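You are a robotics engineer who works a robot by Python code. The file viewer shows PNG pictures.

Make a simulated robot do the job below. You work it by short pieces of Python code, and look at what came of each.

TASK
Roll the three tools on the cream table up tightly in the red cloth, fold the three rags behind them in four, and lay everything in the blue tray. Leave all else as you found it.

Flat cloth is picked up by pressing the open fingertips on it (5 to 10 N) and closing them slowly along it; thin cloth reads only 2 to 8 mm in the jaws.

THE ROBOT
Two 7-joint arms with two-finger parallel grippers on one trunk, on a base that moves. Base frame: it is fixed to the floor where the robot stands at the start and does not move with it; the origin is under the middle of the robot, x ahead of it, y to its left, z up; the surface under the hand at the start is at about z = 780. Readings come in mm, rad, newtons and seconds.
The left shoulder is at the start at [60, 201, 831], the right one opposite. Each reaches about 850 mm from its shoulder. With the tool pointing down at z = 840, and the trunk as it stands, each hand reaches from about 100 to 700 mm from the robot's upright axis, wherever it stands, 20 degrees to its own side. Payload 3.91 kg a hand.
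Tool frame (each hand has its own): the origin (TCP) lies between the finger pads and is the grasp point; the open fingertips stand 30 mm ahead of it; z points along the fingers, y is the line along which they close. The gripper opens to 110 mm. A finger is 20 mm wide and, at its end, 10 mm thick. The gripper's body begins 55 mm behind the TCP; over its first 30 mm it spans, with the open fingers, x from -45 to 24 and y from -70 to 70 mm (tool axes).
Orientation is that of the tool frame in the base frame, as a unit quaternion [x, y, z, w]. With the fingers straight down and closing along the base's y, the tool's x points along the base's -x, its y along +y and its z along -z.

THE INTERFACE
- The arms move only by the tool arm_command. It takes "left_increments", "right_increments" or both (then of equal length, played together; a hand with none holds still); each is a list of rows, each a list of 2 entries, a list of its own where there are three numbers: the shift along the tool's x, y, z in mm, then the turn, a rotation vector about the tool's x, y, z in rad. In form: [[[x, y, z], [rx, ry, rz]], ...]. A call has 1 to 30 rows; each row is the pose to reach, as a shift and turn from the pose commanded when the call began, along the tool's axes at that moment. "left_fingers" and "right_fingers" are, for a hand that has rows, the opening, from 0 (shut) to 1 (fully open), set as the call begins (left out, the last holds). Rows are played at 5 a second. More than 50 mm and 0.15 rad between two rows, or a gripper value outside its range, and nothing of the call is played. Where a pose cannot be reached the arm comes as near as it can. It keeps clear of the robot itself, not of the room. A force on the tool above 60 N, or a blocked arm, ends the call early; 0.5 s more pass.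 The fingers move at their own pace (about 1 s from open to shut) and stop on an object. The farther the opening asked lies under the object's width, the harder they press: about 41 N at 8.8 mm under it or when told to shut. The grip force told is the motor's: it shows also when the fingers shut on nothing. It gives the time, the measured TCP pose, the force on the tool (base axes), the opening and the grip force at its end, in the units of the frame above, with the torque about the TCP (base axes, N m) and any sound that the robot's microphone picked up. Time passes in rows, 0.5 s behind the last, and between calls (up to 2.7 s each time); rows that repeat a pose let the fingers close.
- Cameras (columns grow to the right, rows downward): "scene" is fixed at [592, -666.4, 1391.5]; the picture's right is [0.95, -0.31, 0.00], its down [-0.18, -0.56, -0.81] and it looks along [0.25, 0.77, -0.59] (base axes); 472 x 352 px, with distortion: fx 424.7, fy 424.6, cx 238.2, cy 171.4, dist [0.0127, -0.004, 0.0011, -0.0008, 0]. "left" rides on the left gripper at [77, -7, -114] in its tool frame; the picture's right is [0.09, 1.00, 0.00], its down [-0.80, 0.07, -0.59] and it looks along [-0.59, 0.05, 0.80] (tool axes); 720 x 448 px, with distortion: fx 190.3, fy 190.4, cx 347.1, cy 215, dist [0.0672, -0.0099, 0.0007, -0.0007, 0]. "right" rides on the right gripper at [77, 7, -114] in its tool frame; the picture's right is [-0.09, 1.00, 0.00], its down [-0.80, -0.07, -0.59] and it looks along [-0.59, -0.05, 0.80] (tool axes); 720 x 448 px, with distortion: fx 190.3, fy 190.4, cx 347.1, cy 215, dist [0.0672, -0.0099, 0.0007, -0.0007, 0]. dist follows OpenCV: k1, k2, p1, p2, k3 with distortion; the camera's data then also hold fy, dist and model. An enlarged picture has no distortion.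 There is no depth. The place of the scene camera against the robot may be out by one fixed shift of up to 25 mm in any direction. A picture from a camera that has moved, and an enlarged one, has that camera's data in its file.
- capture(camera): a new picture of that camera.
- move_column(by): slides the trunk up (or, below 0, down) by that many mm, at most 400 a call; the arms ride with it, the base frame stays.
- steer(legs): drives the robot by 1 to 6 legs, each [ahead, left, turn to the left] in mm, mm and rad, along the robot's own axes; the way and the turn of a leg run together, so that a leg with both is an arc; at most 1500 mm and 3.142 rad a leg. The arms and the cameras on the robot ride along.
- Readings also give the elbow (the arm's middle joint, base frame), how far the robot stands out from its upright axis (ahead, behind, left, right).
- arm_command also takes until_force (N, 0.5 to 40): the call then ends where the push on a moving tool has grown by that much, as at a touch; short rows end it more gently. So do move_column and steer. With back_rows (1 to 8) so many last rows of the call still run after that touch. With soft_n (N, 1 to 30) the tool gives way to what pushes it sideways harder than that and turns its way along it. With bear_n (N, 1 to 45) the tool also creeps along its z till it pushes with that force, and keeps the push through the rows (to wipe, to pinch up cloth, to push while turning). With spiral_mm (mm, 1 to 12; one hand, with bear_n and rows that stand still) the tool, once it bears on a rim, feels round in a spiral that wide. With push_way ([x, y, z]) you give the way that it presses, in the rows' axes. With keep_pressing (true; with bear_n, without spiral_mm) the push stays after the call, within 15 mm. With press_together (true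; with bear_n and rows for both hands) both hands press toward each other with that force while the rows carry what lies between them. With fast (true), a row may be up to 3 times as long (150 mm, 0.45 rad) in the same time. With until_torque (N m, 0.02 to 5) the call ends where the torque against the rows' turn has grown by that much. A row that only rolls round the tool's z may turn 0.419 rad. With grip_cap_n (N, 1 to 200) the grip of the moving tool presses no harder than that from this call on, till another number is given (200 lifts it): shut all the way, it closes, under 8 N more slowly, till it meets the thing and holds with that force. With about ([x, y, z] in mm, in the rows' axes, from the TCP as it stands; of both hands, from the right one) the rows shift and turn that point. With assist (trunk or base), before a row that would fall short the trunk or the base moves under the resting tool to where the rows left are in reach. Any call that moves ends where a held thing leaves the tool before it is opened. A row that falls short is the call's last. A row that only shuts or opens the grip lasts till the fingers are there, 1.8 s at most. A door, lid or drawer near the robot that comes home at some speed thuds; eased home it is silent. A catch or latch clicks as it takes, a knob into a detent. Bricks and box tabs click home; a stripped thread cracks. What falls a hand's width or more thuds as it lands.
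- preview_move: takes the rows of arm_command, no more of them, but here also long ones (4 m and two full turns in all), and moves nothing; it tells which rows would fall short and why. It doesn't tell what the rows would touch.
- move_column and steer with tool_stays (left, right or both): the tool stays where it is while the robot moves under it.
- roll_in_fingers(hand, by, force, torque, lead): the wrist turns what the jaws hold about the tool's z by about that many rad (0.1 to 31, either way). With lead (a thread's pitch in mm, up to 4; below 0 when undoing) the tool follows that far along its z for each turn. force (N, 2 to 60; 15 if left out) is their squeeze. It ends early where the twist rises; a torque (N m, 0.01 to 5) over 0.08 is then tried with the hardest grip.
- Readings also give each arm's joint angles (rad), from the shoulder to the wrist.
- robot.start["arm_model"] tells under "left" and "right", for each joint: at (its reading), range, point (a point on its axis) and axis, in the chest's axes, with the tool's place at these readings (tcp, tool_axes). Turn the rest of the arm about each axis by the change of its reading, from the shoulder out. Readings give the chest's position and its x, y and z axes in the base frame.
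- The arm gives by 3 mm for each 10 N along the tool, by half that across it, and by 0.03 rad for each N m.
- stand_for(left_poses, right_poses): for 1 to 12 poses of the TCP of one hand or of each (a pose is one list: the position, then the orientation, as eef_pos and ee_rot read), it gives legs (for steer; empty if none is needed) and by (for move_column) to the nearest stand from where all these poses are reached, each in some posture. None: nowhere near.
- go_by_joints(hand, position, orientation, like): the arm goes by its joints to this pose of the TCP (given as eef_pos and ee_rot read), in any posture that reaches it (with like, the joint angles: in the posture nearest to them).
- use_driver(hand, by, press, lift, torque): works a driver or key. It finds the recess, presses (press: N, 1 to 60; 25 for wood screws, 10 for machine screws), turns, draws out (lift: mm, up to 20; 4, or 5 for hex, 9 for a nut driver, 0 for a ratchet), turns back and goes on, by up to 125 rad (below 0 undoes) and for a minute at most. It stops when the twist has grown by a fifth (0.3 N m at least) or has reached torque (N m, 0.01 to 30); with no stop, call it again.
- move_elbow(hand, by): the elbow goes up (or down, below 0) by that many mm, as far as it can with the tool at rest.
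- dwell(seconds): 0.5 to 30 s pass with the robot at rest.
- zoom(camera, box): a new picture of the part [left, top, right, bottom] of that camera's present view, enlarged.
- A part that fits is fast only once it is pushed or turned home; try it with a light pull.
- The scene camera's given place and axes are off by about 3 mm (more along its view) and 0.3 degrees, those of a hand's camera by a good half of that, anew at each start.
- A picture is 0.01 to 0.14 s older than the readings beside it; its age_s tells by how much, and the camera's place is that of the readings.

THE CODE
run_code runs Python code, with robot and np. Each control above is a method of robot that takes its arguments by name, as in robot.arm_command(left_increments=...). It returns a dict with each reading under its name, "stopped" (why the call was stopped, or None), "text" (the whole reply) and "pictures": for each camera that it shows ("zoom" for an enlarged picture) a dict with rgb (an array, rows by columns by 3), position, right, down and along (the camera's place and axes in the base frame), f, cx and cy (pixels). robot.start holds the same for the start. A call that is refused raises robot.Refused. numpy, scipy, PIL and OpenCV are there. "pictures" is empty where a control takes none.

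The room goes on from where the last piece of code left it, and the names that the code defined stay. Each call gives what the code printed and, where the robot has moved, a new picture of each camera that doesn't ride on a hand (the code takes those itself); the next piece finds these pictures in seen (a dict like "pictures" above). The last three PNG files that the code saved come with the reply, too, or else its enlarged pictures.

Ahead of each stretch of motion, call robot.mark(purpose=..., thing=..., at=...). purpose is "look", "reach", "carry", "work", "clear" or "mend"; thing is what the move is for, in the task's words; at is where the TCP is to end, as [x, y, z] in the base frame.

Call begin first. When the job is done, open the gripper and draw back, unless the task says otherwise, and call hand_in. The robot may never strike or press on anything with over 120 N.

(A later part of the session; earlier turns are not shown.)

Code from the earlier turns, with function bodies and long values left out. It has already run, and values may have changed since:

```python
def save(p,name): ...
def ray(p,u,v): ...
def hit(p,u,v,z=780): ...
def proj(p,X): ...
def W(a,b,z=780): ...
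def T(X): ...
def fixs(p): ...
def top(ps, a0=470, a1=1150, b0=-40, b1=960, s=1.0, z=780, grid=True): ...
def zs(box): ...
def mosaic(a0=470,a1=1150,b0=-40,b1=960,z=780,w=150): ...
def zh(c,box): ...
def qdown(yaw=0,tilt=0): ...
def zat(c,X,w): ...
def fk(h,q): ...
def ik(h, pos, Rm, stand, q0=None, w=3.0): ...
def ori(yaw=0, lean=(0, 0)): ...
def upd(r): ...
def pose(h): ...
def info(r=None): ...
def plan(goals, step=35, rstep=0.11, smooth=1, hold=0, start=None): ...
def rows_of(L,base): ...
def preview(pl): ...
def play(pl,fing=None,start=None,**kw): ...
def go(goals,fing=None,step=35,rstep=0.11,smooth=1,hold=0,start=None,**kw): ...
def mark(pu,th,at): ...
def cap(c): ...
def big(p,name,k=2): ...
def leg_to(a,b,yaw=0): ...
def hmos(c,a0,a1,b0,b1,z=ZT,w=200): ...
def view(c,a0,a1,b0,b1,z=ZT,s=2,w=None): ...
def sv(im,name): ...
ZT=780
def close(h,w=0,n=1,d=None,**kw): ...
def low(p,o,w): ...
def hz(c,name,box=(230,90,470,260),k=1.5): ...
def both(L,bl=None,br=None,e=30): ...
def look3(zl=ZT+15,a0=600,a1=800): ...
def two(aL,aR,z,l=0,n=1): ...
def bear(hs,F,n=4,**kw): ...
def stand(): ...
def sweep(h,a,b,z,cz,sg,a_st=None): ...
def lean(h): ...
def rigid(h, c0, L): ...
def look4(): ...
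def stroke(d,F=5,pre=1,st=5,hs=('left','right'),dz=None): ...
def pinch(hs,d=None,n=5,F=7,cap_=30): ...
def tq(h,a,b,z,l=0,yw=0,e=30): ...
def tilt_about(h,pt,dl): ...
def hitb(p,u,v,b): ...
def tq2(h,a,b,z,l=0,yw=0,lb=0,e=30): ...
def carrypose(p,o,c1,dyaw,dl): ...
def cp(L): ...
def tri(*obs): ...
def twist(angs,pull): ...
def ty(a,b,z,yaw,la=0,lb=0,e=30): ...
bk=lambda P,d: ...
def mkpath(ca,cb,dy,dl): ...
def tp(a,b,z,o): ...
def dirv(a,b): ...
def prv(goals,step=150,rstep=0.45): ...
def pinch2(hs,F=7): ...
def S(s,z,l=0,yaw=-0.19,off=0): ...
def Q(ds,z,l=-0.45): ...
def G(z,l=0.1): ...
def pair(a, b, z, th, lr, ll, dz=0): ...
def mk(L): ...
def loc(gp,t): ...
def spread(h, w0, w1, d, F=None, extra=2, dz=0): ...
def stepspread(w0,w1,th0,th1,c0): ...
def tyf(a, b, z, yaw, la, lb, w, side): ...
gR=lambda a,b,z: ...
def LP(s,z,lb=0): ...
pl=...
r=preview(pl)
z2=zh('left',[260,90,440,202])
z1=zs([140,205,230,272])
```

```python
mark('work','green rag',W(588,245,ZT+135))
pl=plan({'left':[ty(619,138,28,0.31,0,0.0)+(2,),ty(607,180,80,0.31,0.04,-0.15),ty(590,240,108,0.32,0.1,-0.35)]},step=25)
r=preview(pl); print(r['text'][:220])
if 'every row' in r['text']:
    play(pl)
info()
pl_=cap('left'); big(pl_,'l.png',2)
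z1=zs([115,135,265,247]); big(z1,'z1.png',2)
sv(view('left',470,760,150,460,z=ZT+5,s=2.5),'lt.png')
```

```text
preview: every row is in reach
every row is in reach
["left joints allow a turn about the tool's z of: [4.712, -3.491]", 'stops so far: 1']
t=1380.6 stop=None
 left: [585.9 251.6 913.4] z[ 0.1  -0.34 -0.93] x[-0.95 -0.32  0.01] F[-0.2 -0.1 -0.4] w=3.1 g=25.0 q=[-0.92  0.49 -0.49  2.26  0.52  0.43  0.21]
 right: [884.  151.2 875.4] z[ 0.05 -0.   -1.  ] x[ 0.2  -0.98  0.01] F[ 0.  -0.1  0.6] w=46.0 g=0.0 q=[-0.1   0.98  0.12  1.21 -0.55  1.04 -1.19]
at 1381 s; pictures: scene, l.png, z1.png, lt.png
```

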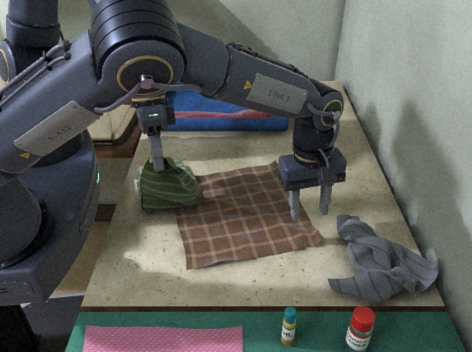

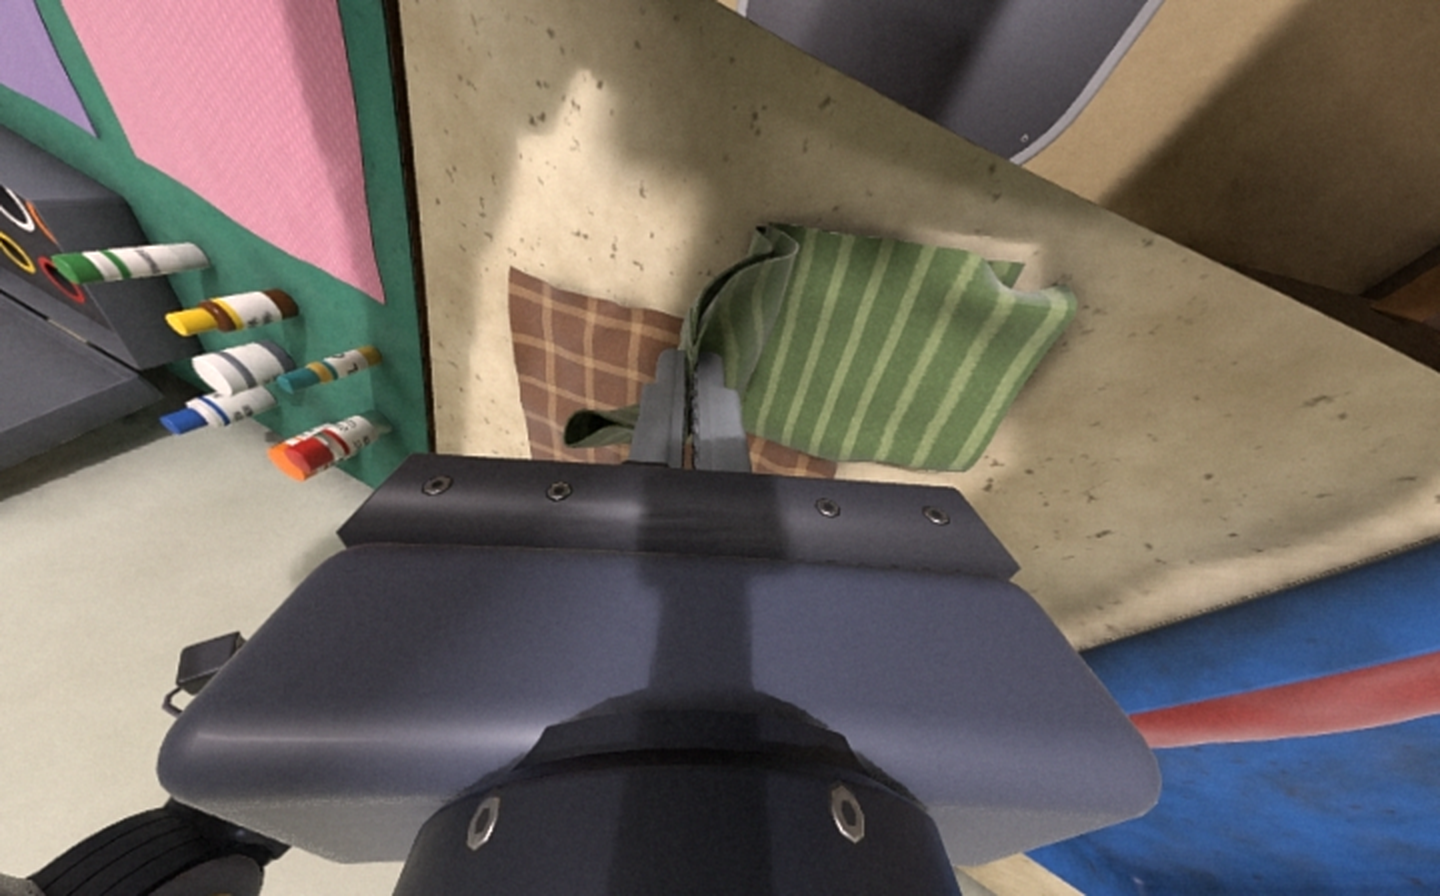

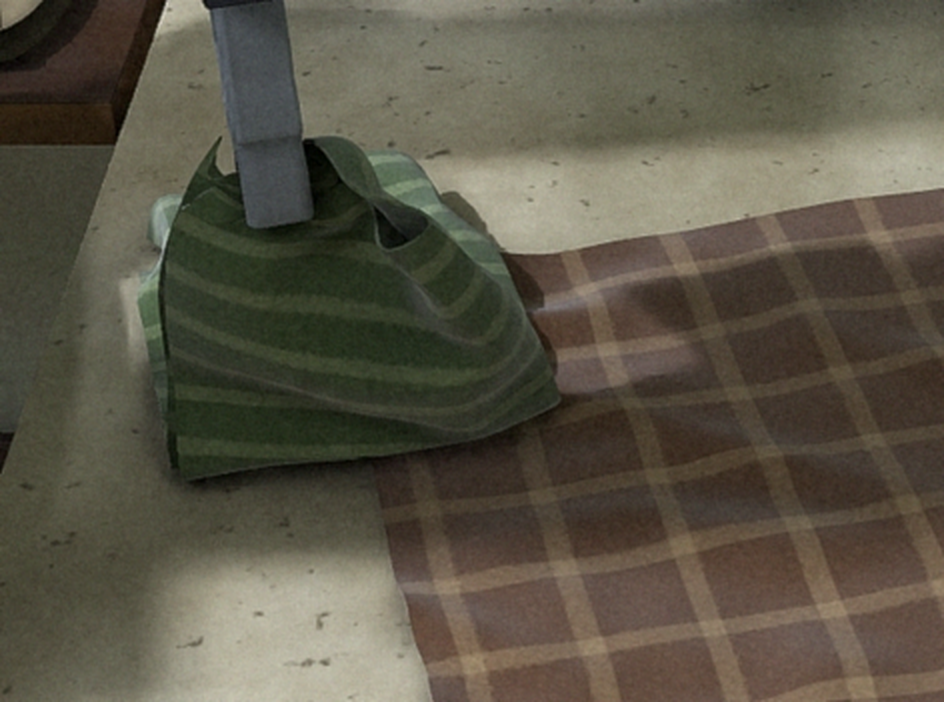

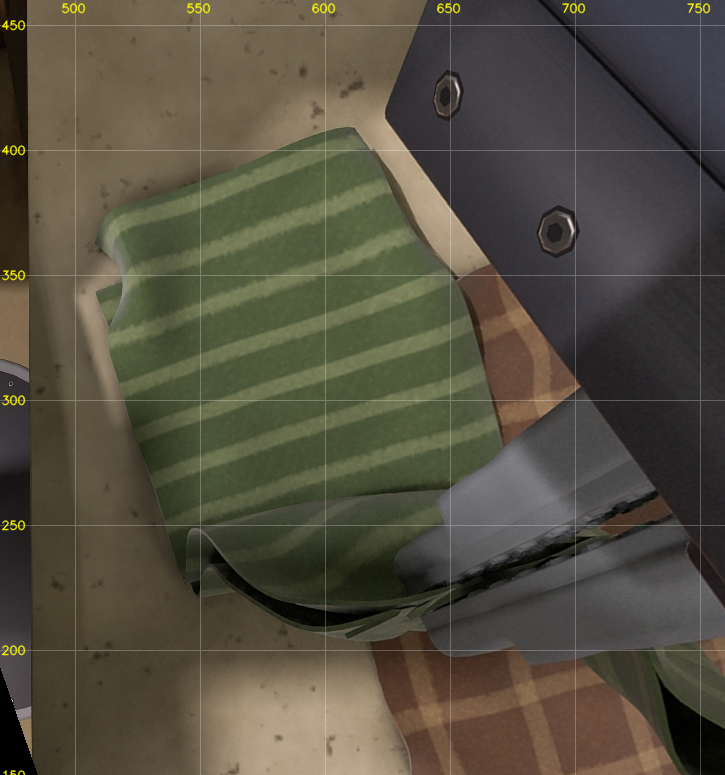

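```python
mark('work','green rag',W(556,368,ZT+48))
pl=plan({'left':[ty(574,305,80,0.33,0.14,-0.5),ty(560,345,42,0.33,0.18,-0.6),ty(557,354,26,0.33,0.18,-0.6)]},step=22)
r=preview(pl); print(r['text'][:220])
if 'every row' in r['text']:
    play(pl)
info()
pl_=cap('left'); big(pl_,'l.png',2)
z1=zs([115,135,235,225]); big(z1,'z1.png',2)
sv(view('left',470,760,150,460,z=ZT+8,s=2.5),'lt.png')
```

```text
preview: every row is in reach
every row is in reach
["left joints allow a turn about the tool's z of: [4.189, -4.363]", 'stops so far: 1']
t=1384.0 stop=None
 left: [552.7 370.3 829.1] z[ 0.17 -0.57 -0.81] x[-0.95 -0.32  0.03] F[ 0.3 -0.1 -0.1] w=2.9 g=24.1 q=[ 0.37  0.57  0.09  2.44  1.11  0.27 -1.2 ]
 right: [883.9 151.8 875.4] z[ 0.06 -0.   -1.  ] x[ 0.2  -0.98  0.02] F[-0.1 -0.1  0.4] w=46.0 g=0.0 q=[-0.1   0.98  0.12  1.21 -0.55  1.04 -1.19]
at 1384 s; pictures: scene, l.png, z1.png, lt.png
```

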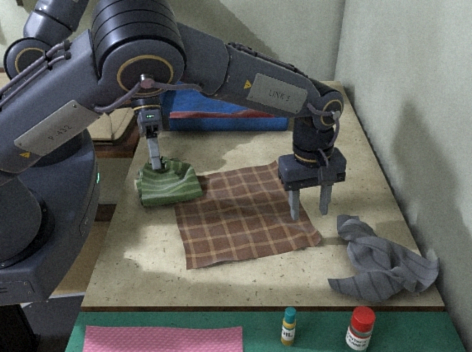

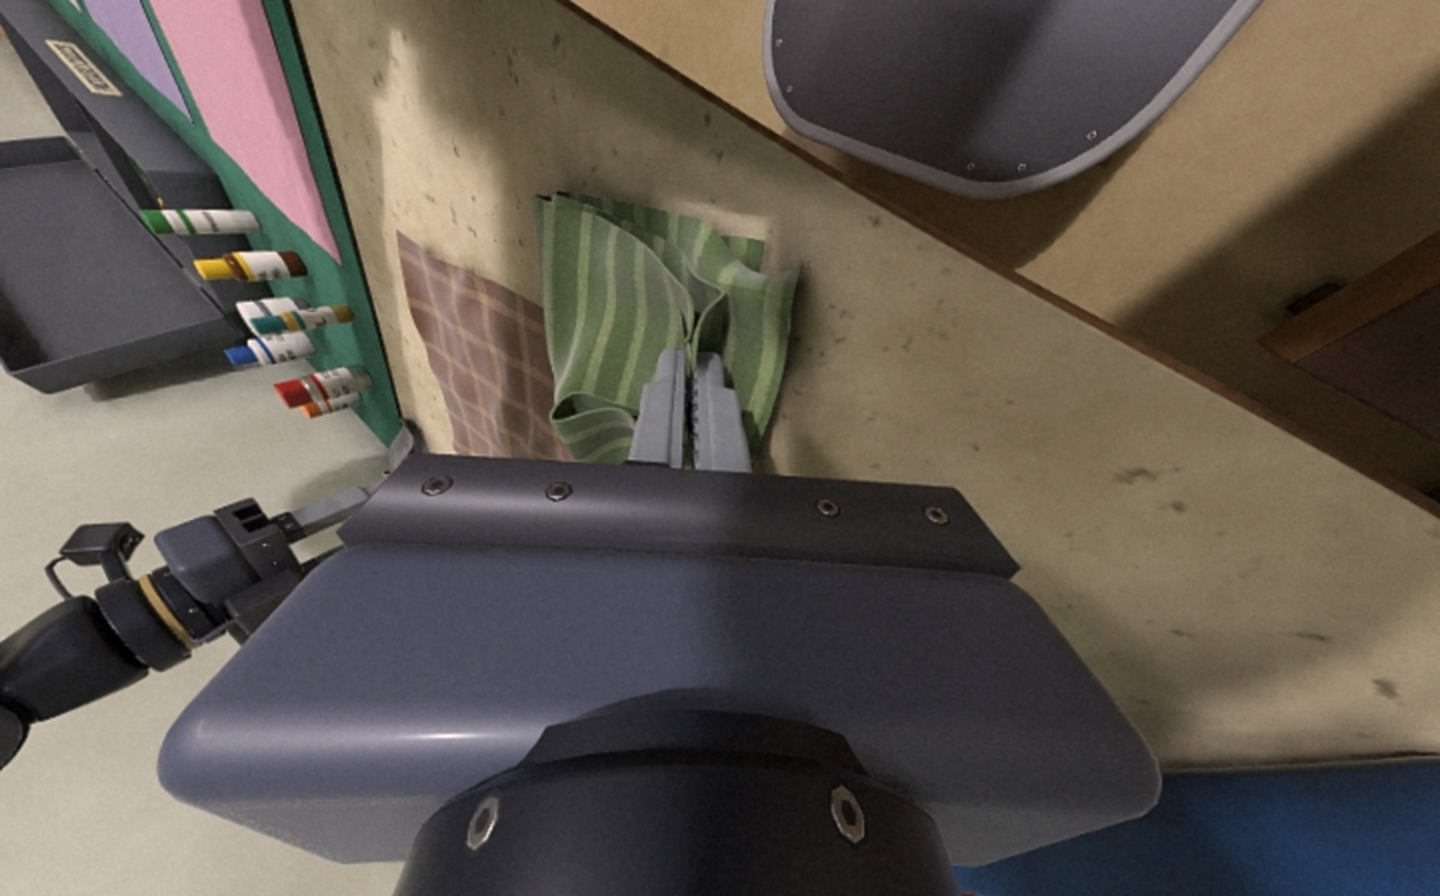

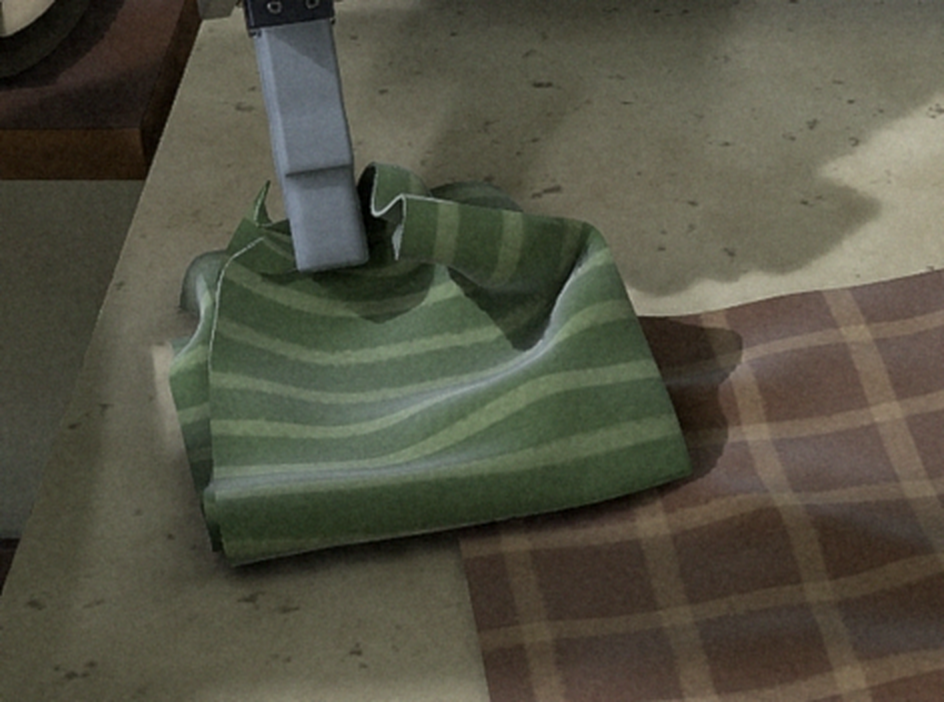

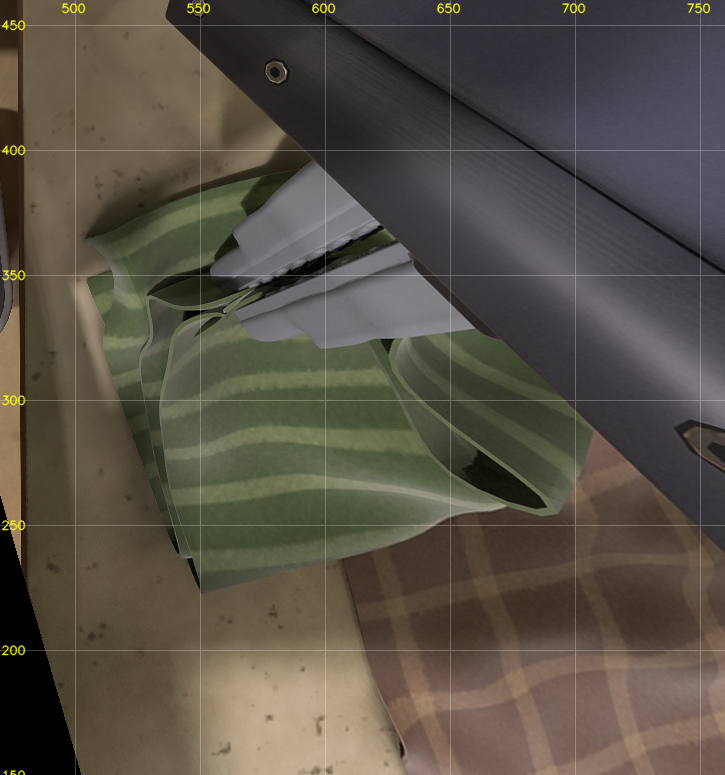

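```python
info()
mark('clear','green rag',W(560,420,ZT+110))
go({'left':[ty(546,352,20,0.36,0.15,-0.6)+(3,)]})
pl=plan({'left':[ty(546,353,20,0.36,0.15,-0.6)+(2,),ty(536,388,22,0.36,0.15,-0.55)+(3,),ty(535,402,70,0.3,0.1,-0.4)+(2,),ty(590,370,115,0.2,0.1,-0.1)]},step=35)
r=preview(pl); print(r['text'][:220])
if 'every row' in r['text']:
    play(pl,fing={'left':24})
info()
pl_=cap('left'); big(pl_,'l.png',2)
z1=zs([115,135,235,225]); big(z1,'z1.png',2)
sv(view('left',470,760,150,460,z=ZT+15,s=2.5),'lt.png')
```

```text
t=1384.0 stop=None
 left: [552.7 370.3 829.1] z[ 0.17 -0.57 -0.81] x[-0.95 -0.32  0.03] F[ 0.3 -0.1 -0.1] w=2.9 g=24.1 q=[ 0.37  0.57  0.09  2.44  1.11  0.27 -1.2 ]
 right: [883.9 151.8 875.4] z[ 0.06 -0.   -1.  ] x[ 0.2  -0.98  0.02] F[-0.1 -0.1  0.4] w=46.0 g=0.0 q=[-0.1   0.98  0.12  1.21 -0.55  1.04 -1.19]
["left joints allow a turn about the tool's z of: [4.189, -4.363]", 'stops so far: 1']
preview: every row is in reach
every row is in reach
["left joints allow a turn about the tool's z of: [3.84, -3.84]", 'stops so far: 1']
t=1388.9 stop=None
 left: [586.9 371.5 924.1] z[ 0.1  -0.1  -0.99] x[-0.98 -0.2  -0.08] F[-0.1  0.2 -0.3] w=23.9 g=0.2 q=[-0.94  0.35 -0.74  2.28 -0.05  0.56  0.34]
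 right: [883.9 151.5 875.3] z[ 0.05 -0.   -1.  ] x[ 0.2  -0.98  0.01] F[ 0.1 -0.2  0.6] w=46.0 g=0.0 q=[-0.1   0.98  0.12  1.21 -0.55  1.04 -1.19]
at 1389 s; pictures: scene, l.png, z1.png, lt.png
```

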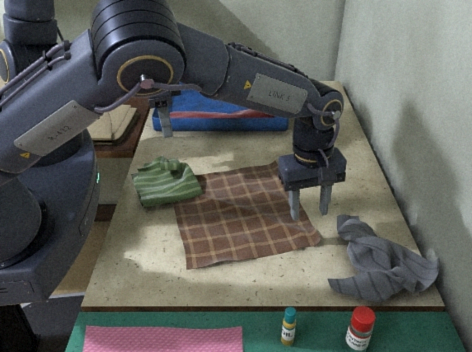

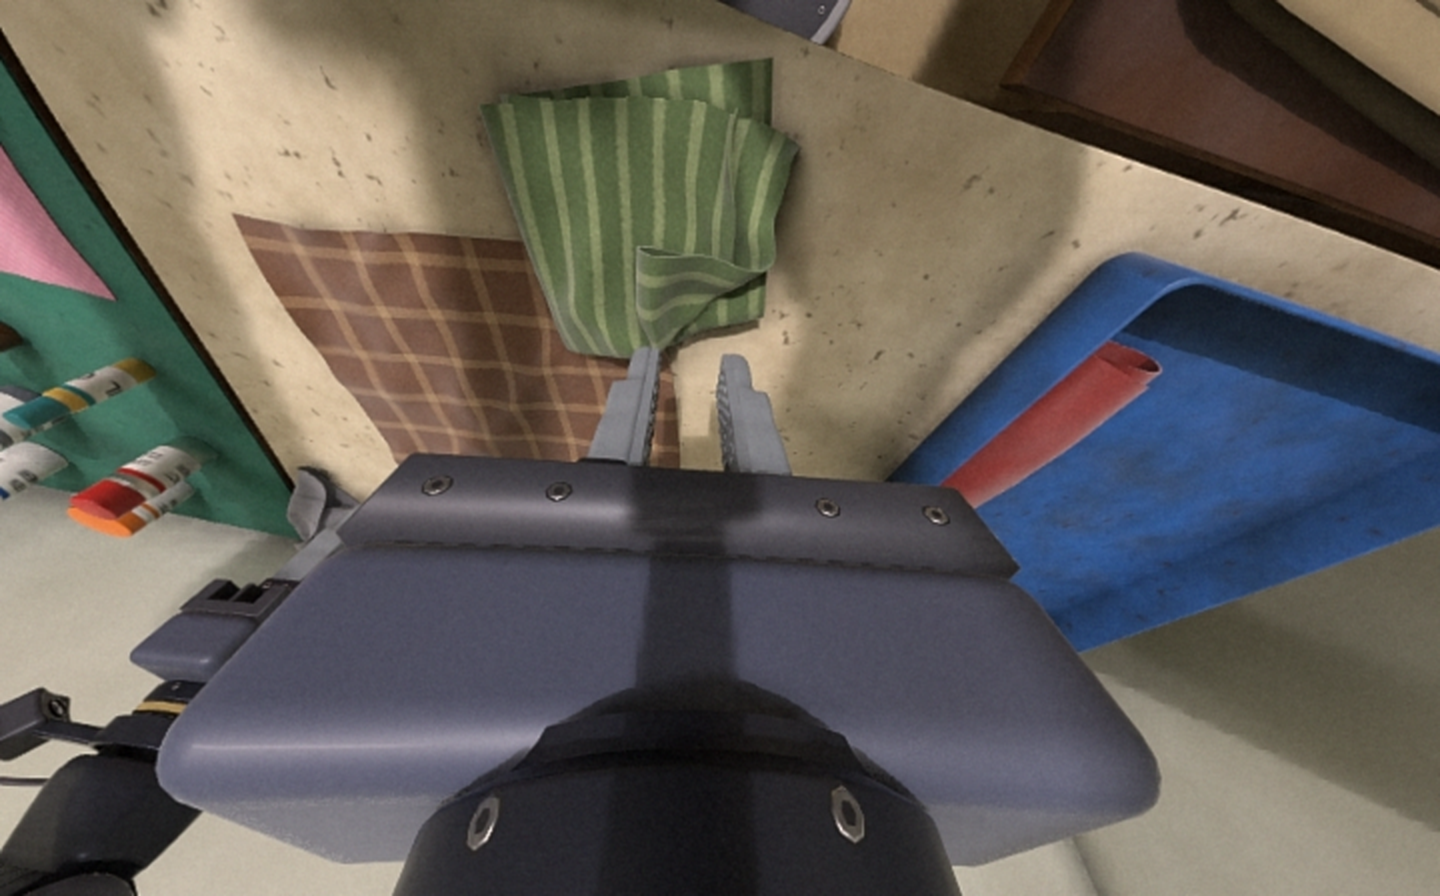

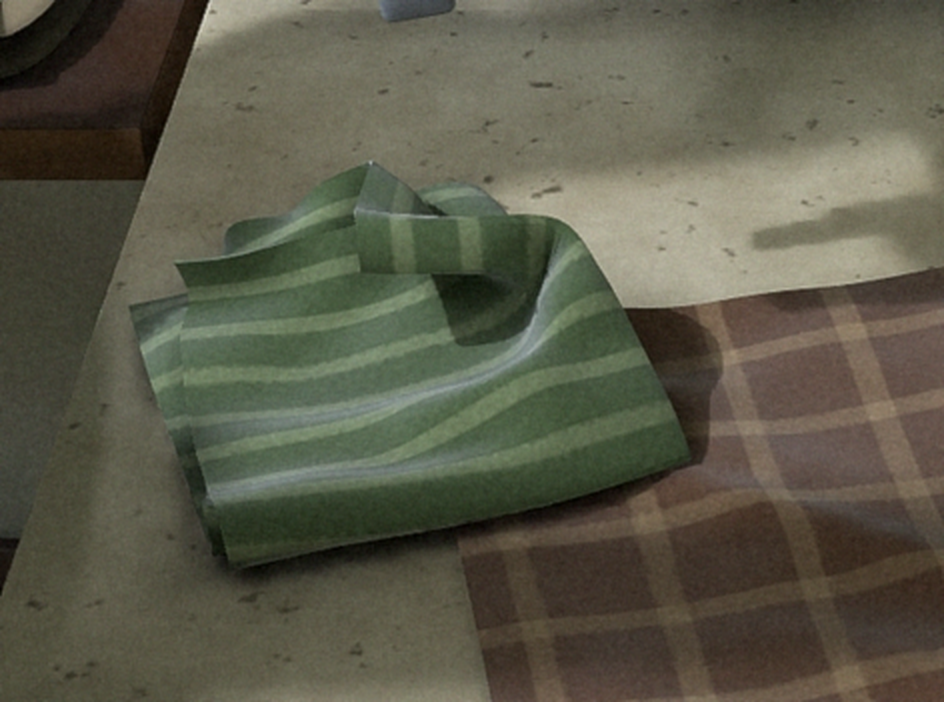

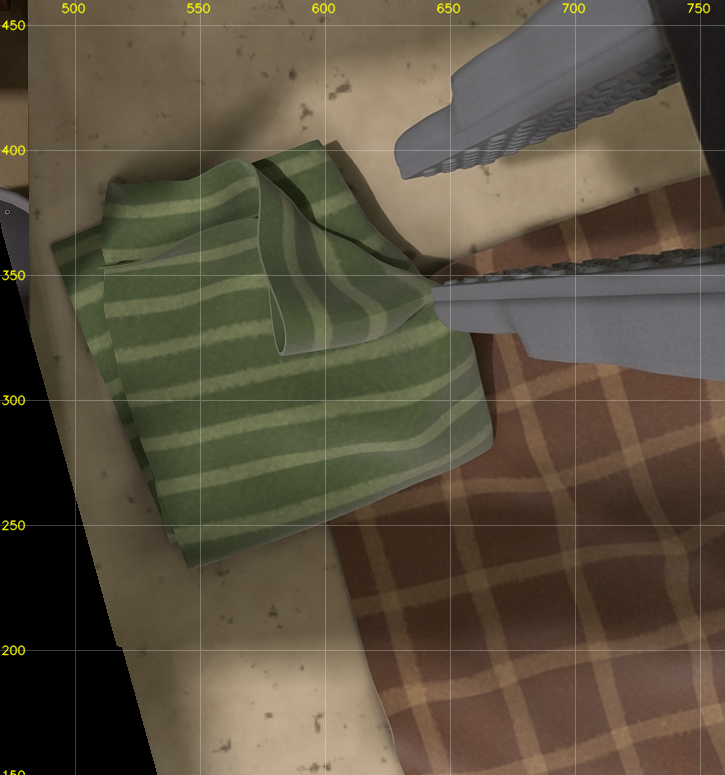

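```python
print('tip',tri((pl_,640/2,248/2),(z1,358/2,272/2)))
print('tip b',tri((pl_,640/2,255/2),(z1,355/2,212/2)))
print('top',tri((pl_,770/2,268/2),(z1,372/2,162/2)))
print('spine',tri((pl_,645/2,345/2),(z1,565/2,222/2)))
z2=zh('left',[280,90,420,177]); big(z2,'z2.png',2)
z3=zs([150,150,210,195]); big(z3,'z3.png',2)
```

```text
tip (array([572.4, 325.1,  44.7]), array([0.5, 0.5]))
tip b (array([571.2, 329.2,  62.2]), array([2.3, 2.3]))
top (array([564.3, 394. ,  36.1]), array([2., 2.]))
spine (array([628.2, 340.3,  48.6]), array([4.8, 4.8]))
at 1389 s; pictures: z2.png, z3.png
```

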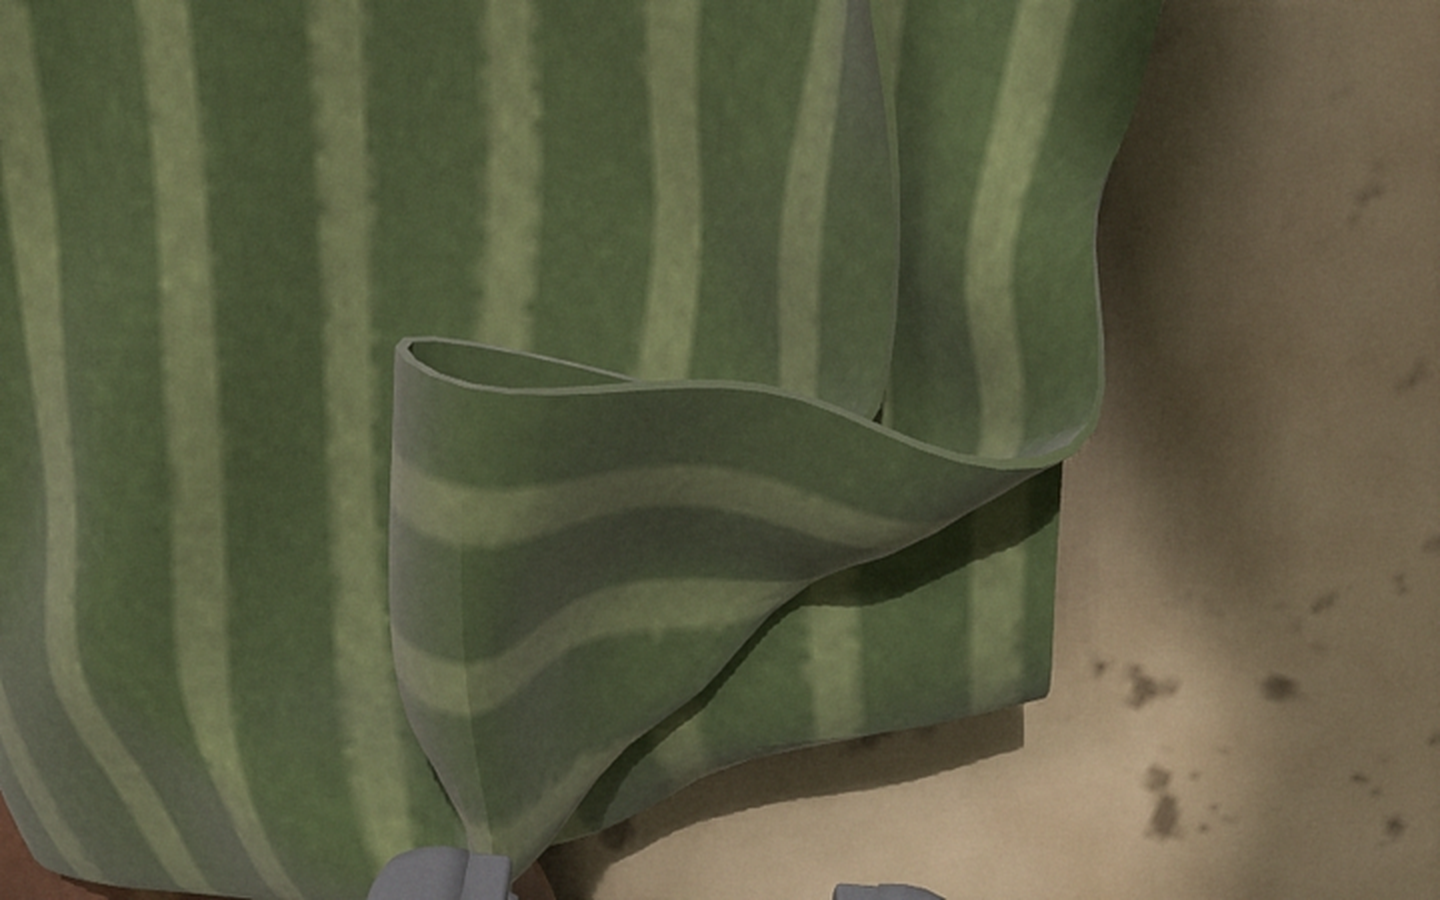

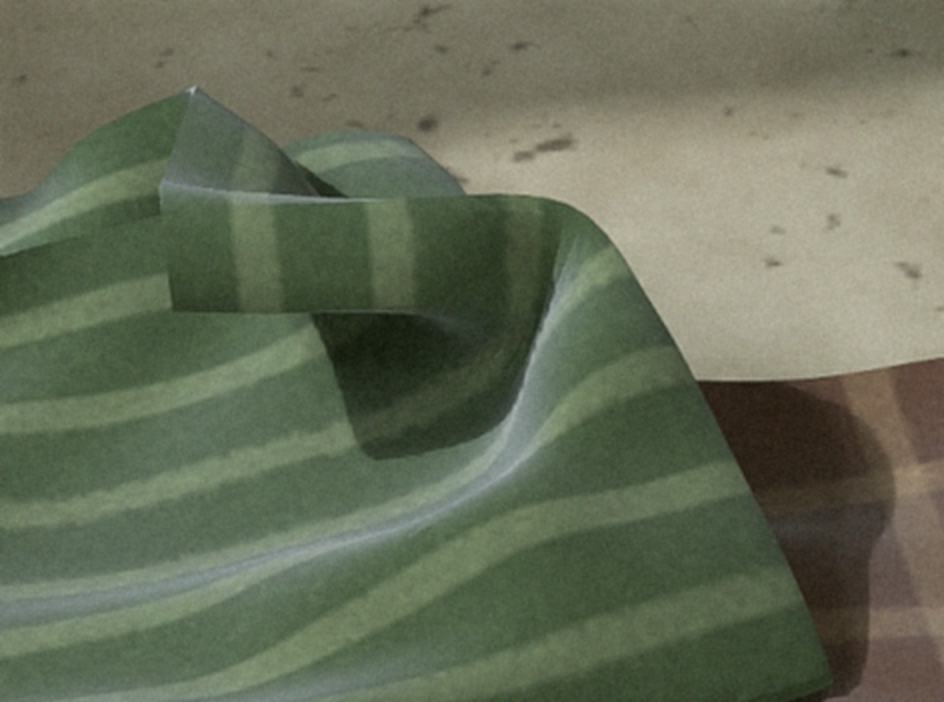

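```python
mark('mend','green rag',W(583,335,ZT+70))
pl=plan({'left':[ty(585,345,95,0.2,0.05,-0.1),ty(584,336,75,0.2,0.0,-0.15),ty(584,336,70,0.2,0,-0.15)+(2,)],
         'right':[ty(740,200,90,1.8,0.05,0.3),ty(612,262,50,1.88,0.0,0.55),ty(608,278,14,1.88,0,0.55)+(3,)]},step=40,rstep=0.13)
r=preview(pl); print(r['text'][:220])
if 'every row' in r['text']:
    play(pl,fing={'left':40,'right':0})
    bear(['right'],4,4,keep_pressing=True)
info()
z2=zh('left',[260,110,440,222]); big(z2,'z2.png',2)
pr=cap('right'); big(pr,'r.png',2)
```

```text
preview: every row is in reach
every row is in reach
["left joints allow a turn about the tool's z of: [4.363, -3.665]", "right joints allow a turn about the tool's z of: [6.109, -3.142]", 'stops so far: 1']
t=1392.9 stop=None
 left: [583.9 340.8 879.5] z[-0.   -0.15 -0.99] x[-0.98 -0.2   0.03] F[ 0.2  0.3 -0.2] w=39.9 g=0.1 q=[-0.77  0.54 -0.56  2.26  0.17  0.5   0.2 ]
 right: [607.8 263.  819.1] z[ 0.    0.52 -0.85] x[ 0.3  -0.81 -0.5 ] F[0.3 0.8 2.1] w=0.0 g=8.4 q=[-0.15  0.85  0.22  2.21 -0.42 -0.02 -1.07]
at 1393 s; pictures: scene, z2.png, r.png
```

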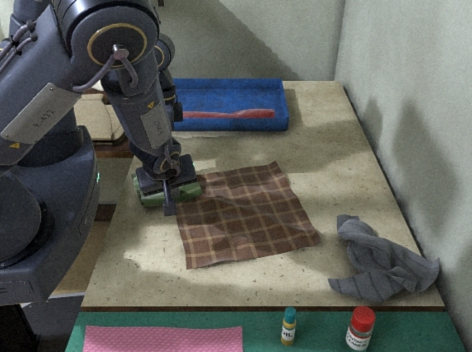

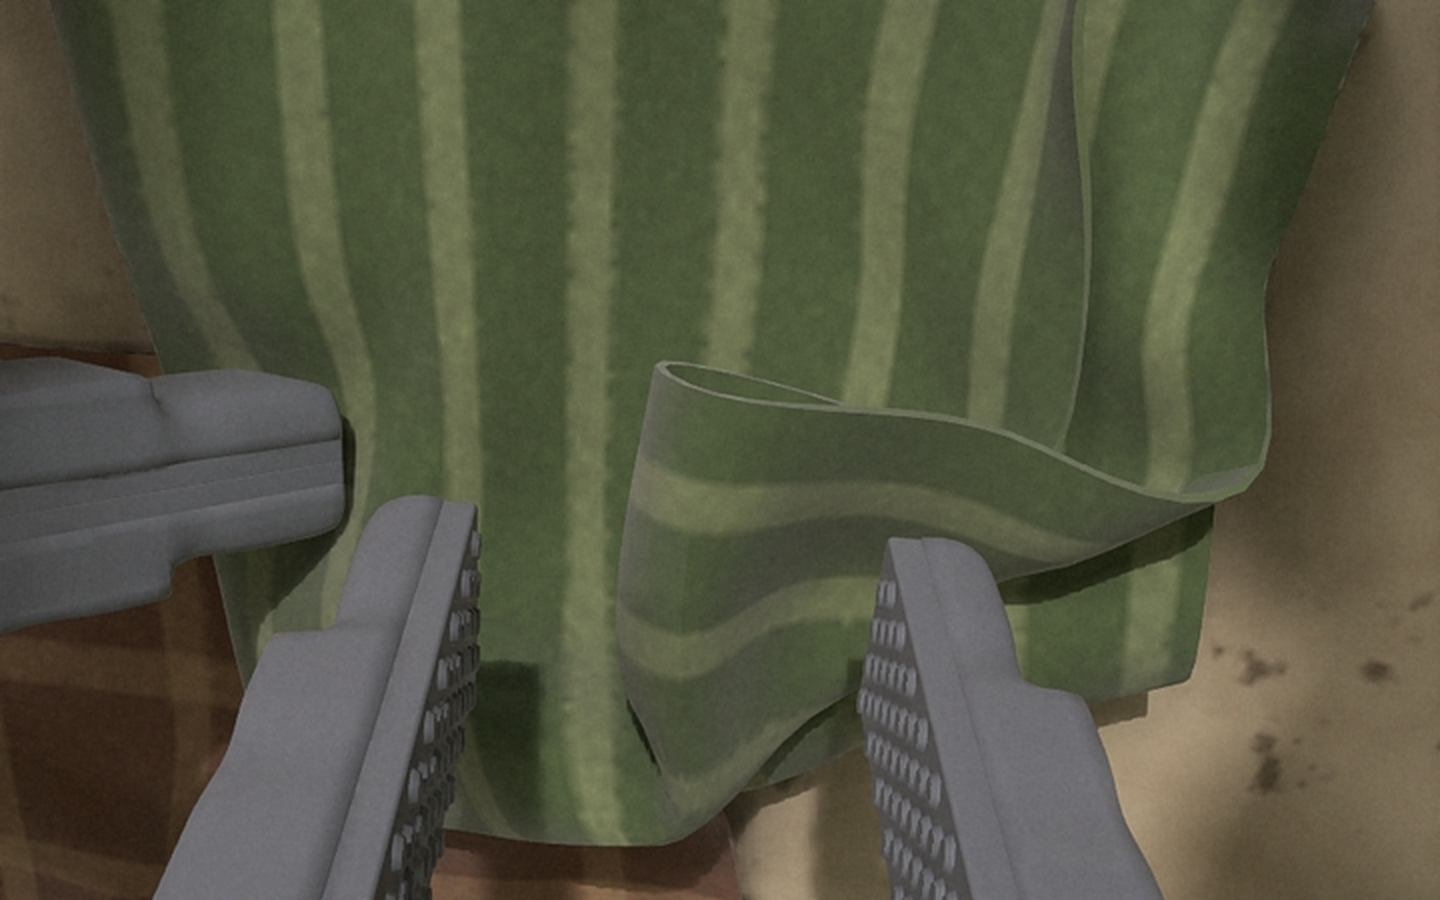

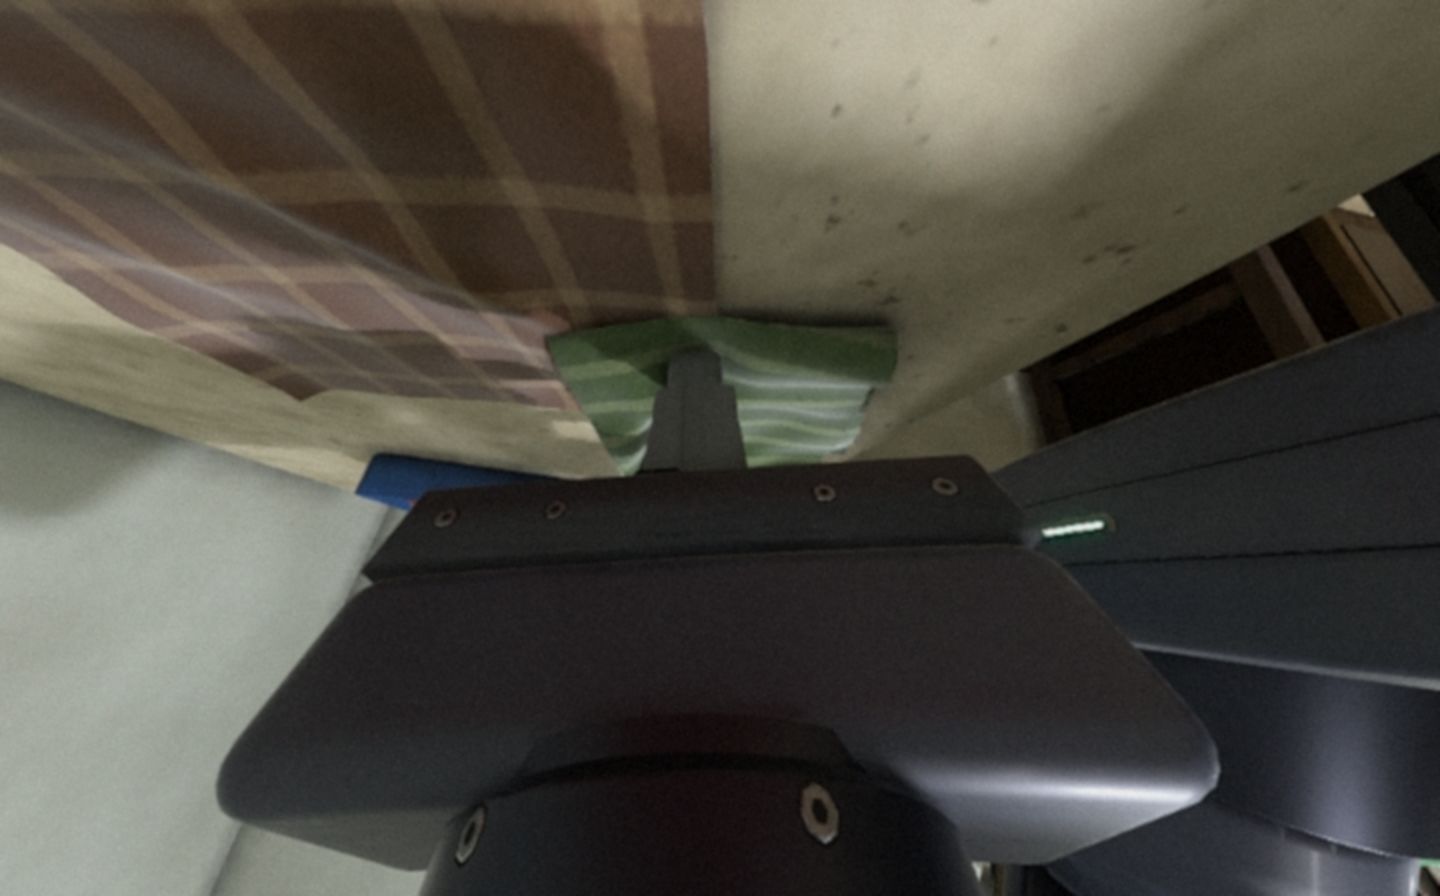

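```python
go({'left':[ty(584,336,39,0.2,0,-0.15)+(3,)]})
close('left',0,n=5,grip_cap_n=15)
info()
z2=zh('left',[260,110,440,222]); big(z2,'z2.png',2)
```

```text
["left joints allow a turn about the tool's z of: [4.363, -3.84]", 'stops so far: 1']
t=1398.2 stop=None
 left: [583.8 340.5 848.4] z[-0.   -0.16 -0.99] x[-0.98 -0.19  0.03] F[-0.2  0.4 -0.1] w=2.3 g=17.6 q=[-0.65  0.62 -0.47  2.26  0.22  0.38  0.13]
 right: [607.7 265.9 815.6] z[ 0.    0.52 -0.85] x[ 0.3  -0.81 -0.5 ] F[0.3 0.5 3.9] w=0.0 g=8.1 q=[-0.16  0.86  0.21  2.2  -0.42 -0.04 -1.07]
at 1398 s; pictures: scene, z2.png
```

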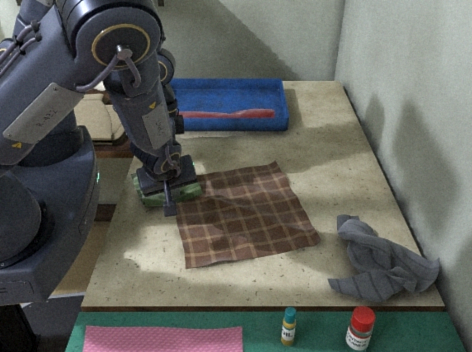

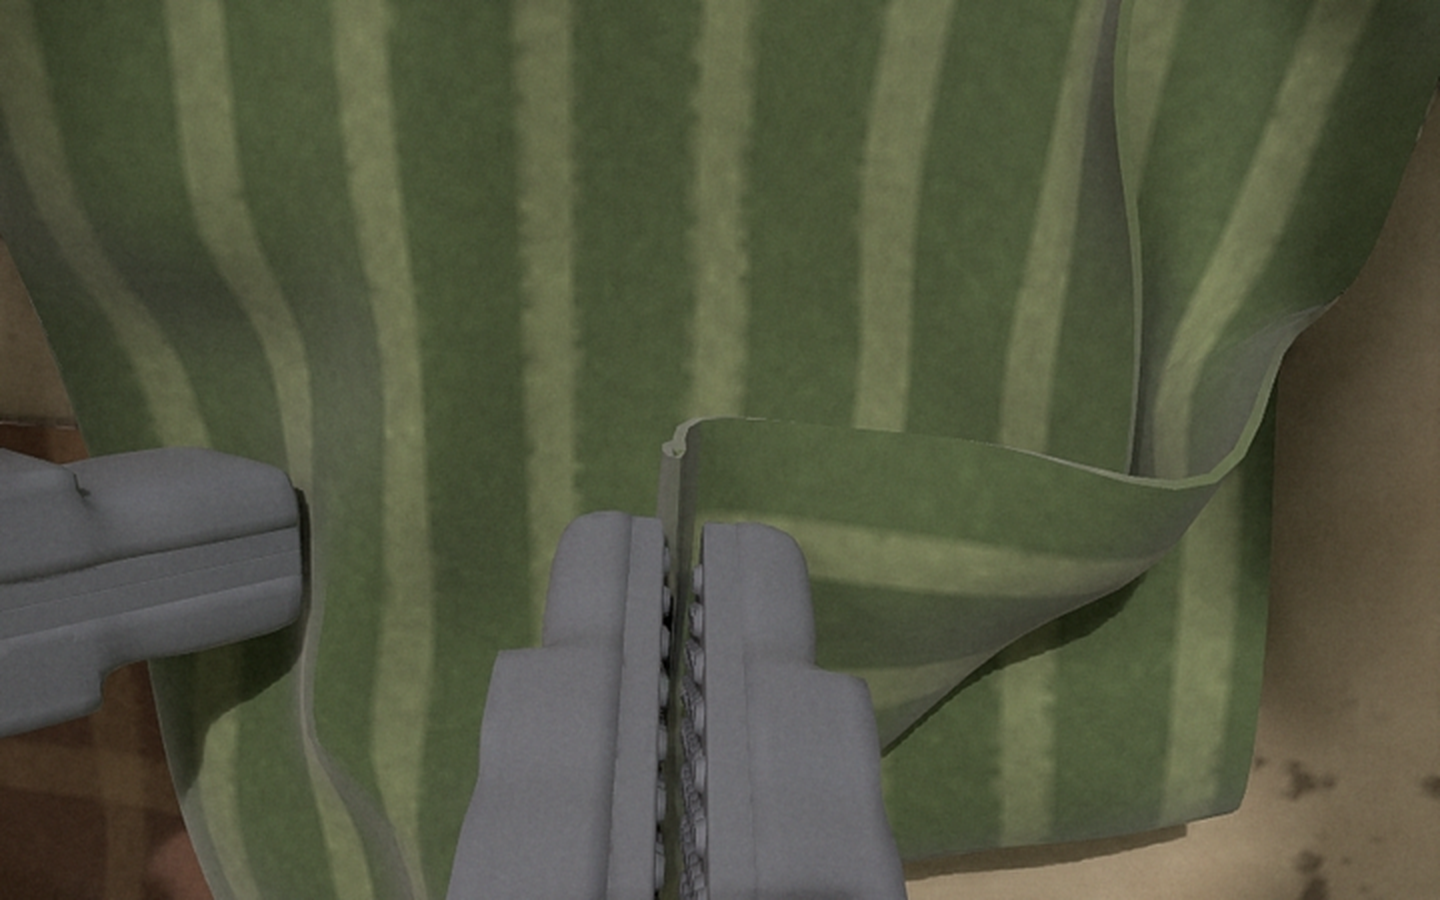

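```python
mark('work','green rag',W(612,392,ZT+58))
pl=plan({'left':[ty(592,350,54,-0.15,0,-0.15),ty(606,376,54,-0.7,-0.1,-0.2),ty(612,390,30,-1.15,-0.3,-0.2)]},step=15,rstep=0.13)
r=preview(pl); print(r['text'][:220])
if 'every row' in r['text']:
    play(pl)
info()
pl_=cap('left'); big(pl_,'l.png',2)
pr=cap('right'); big(pr,'r.png',2)
```

```text
preview: every row is in reach
every row is in reach
["left joints allow a turn about the tool's z of: [2.793, -5.061]", 'stops so far: 1']
t=1401.4 stop=None
 left: [621.1 395.9 838.4] z[-0.29 -0.19 -0.94] x[-0.42  0.91 -0.06] F[0.2 0.3 0.5] w=2.3 g=16.6 q=[-0.13  0.7  -0.12  1.93 -0.12  0.84 -1.09]
 right: [607.4 266.3 815.4] z[ 0.    0.52 -0.85] x[ 0.3  -0.81 -0.5 ] F[0.6 0.8 4.4] w=0.0 g=8.1 q=[-0.16  0.86  0.2   2.2  -0.42 -0.04 -1.07]
at 1401 s; pictures: scene, l.png, r.png
```

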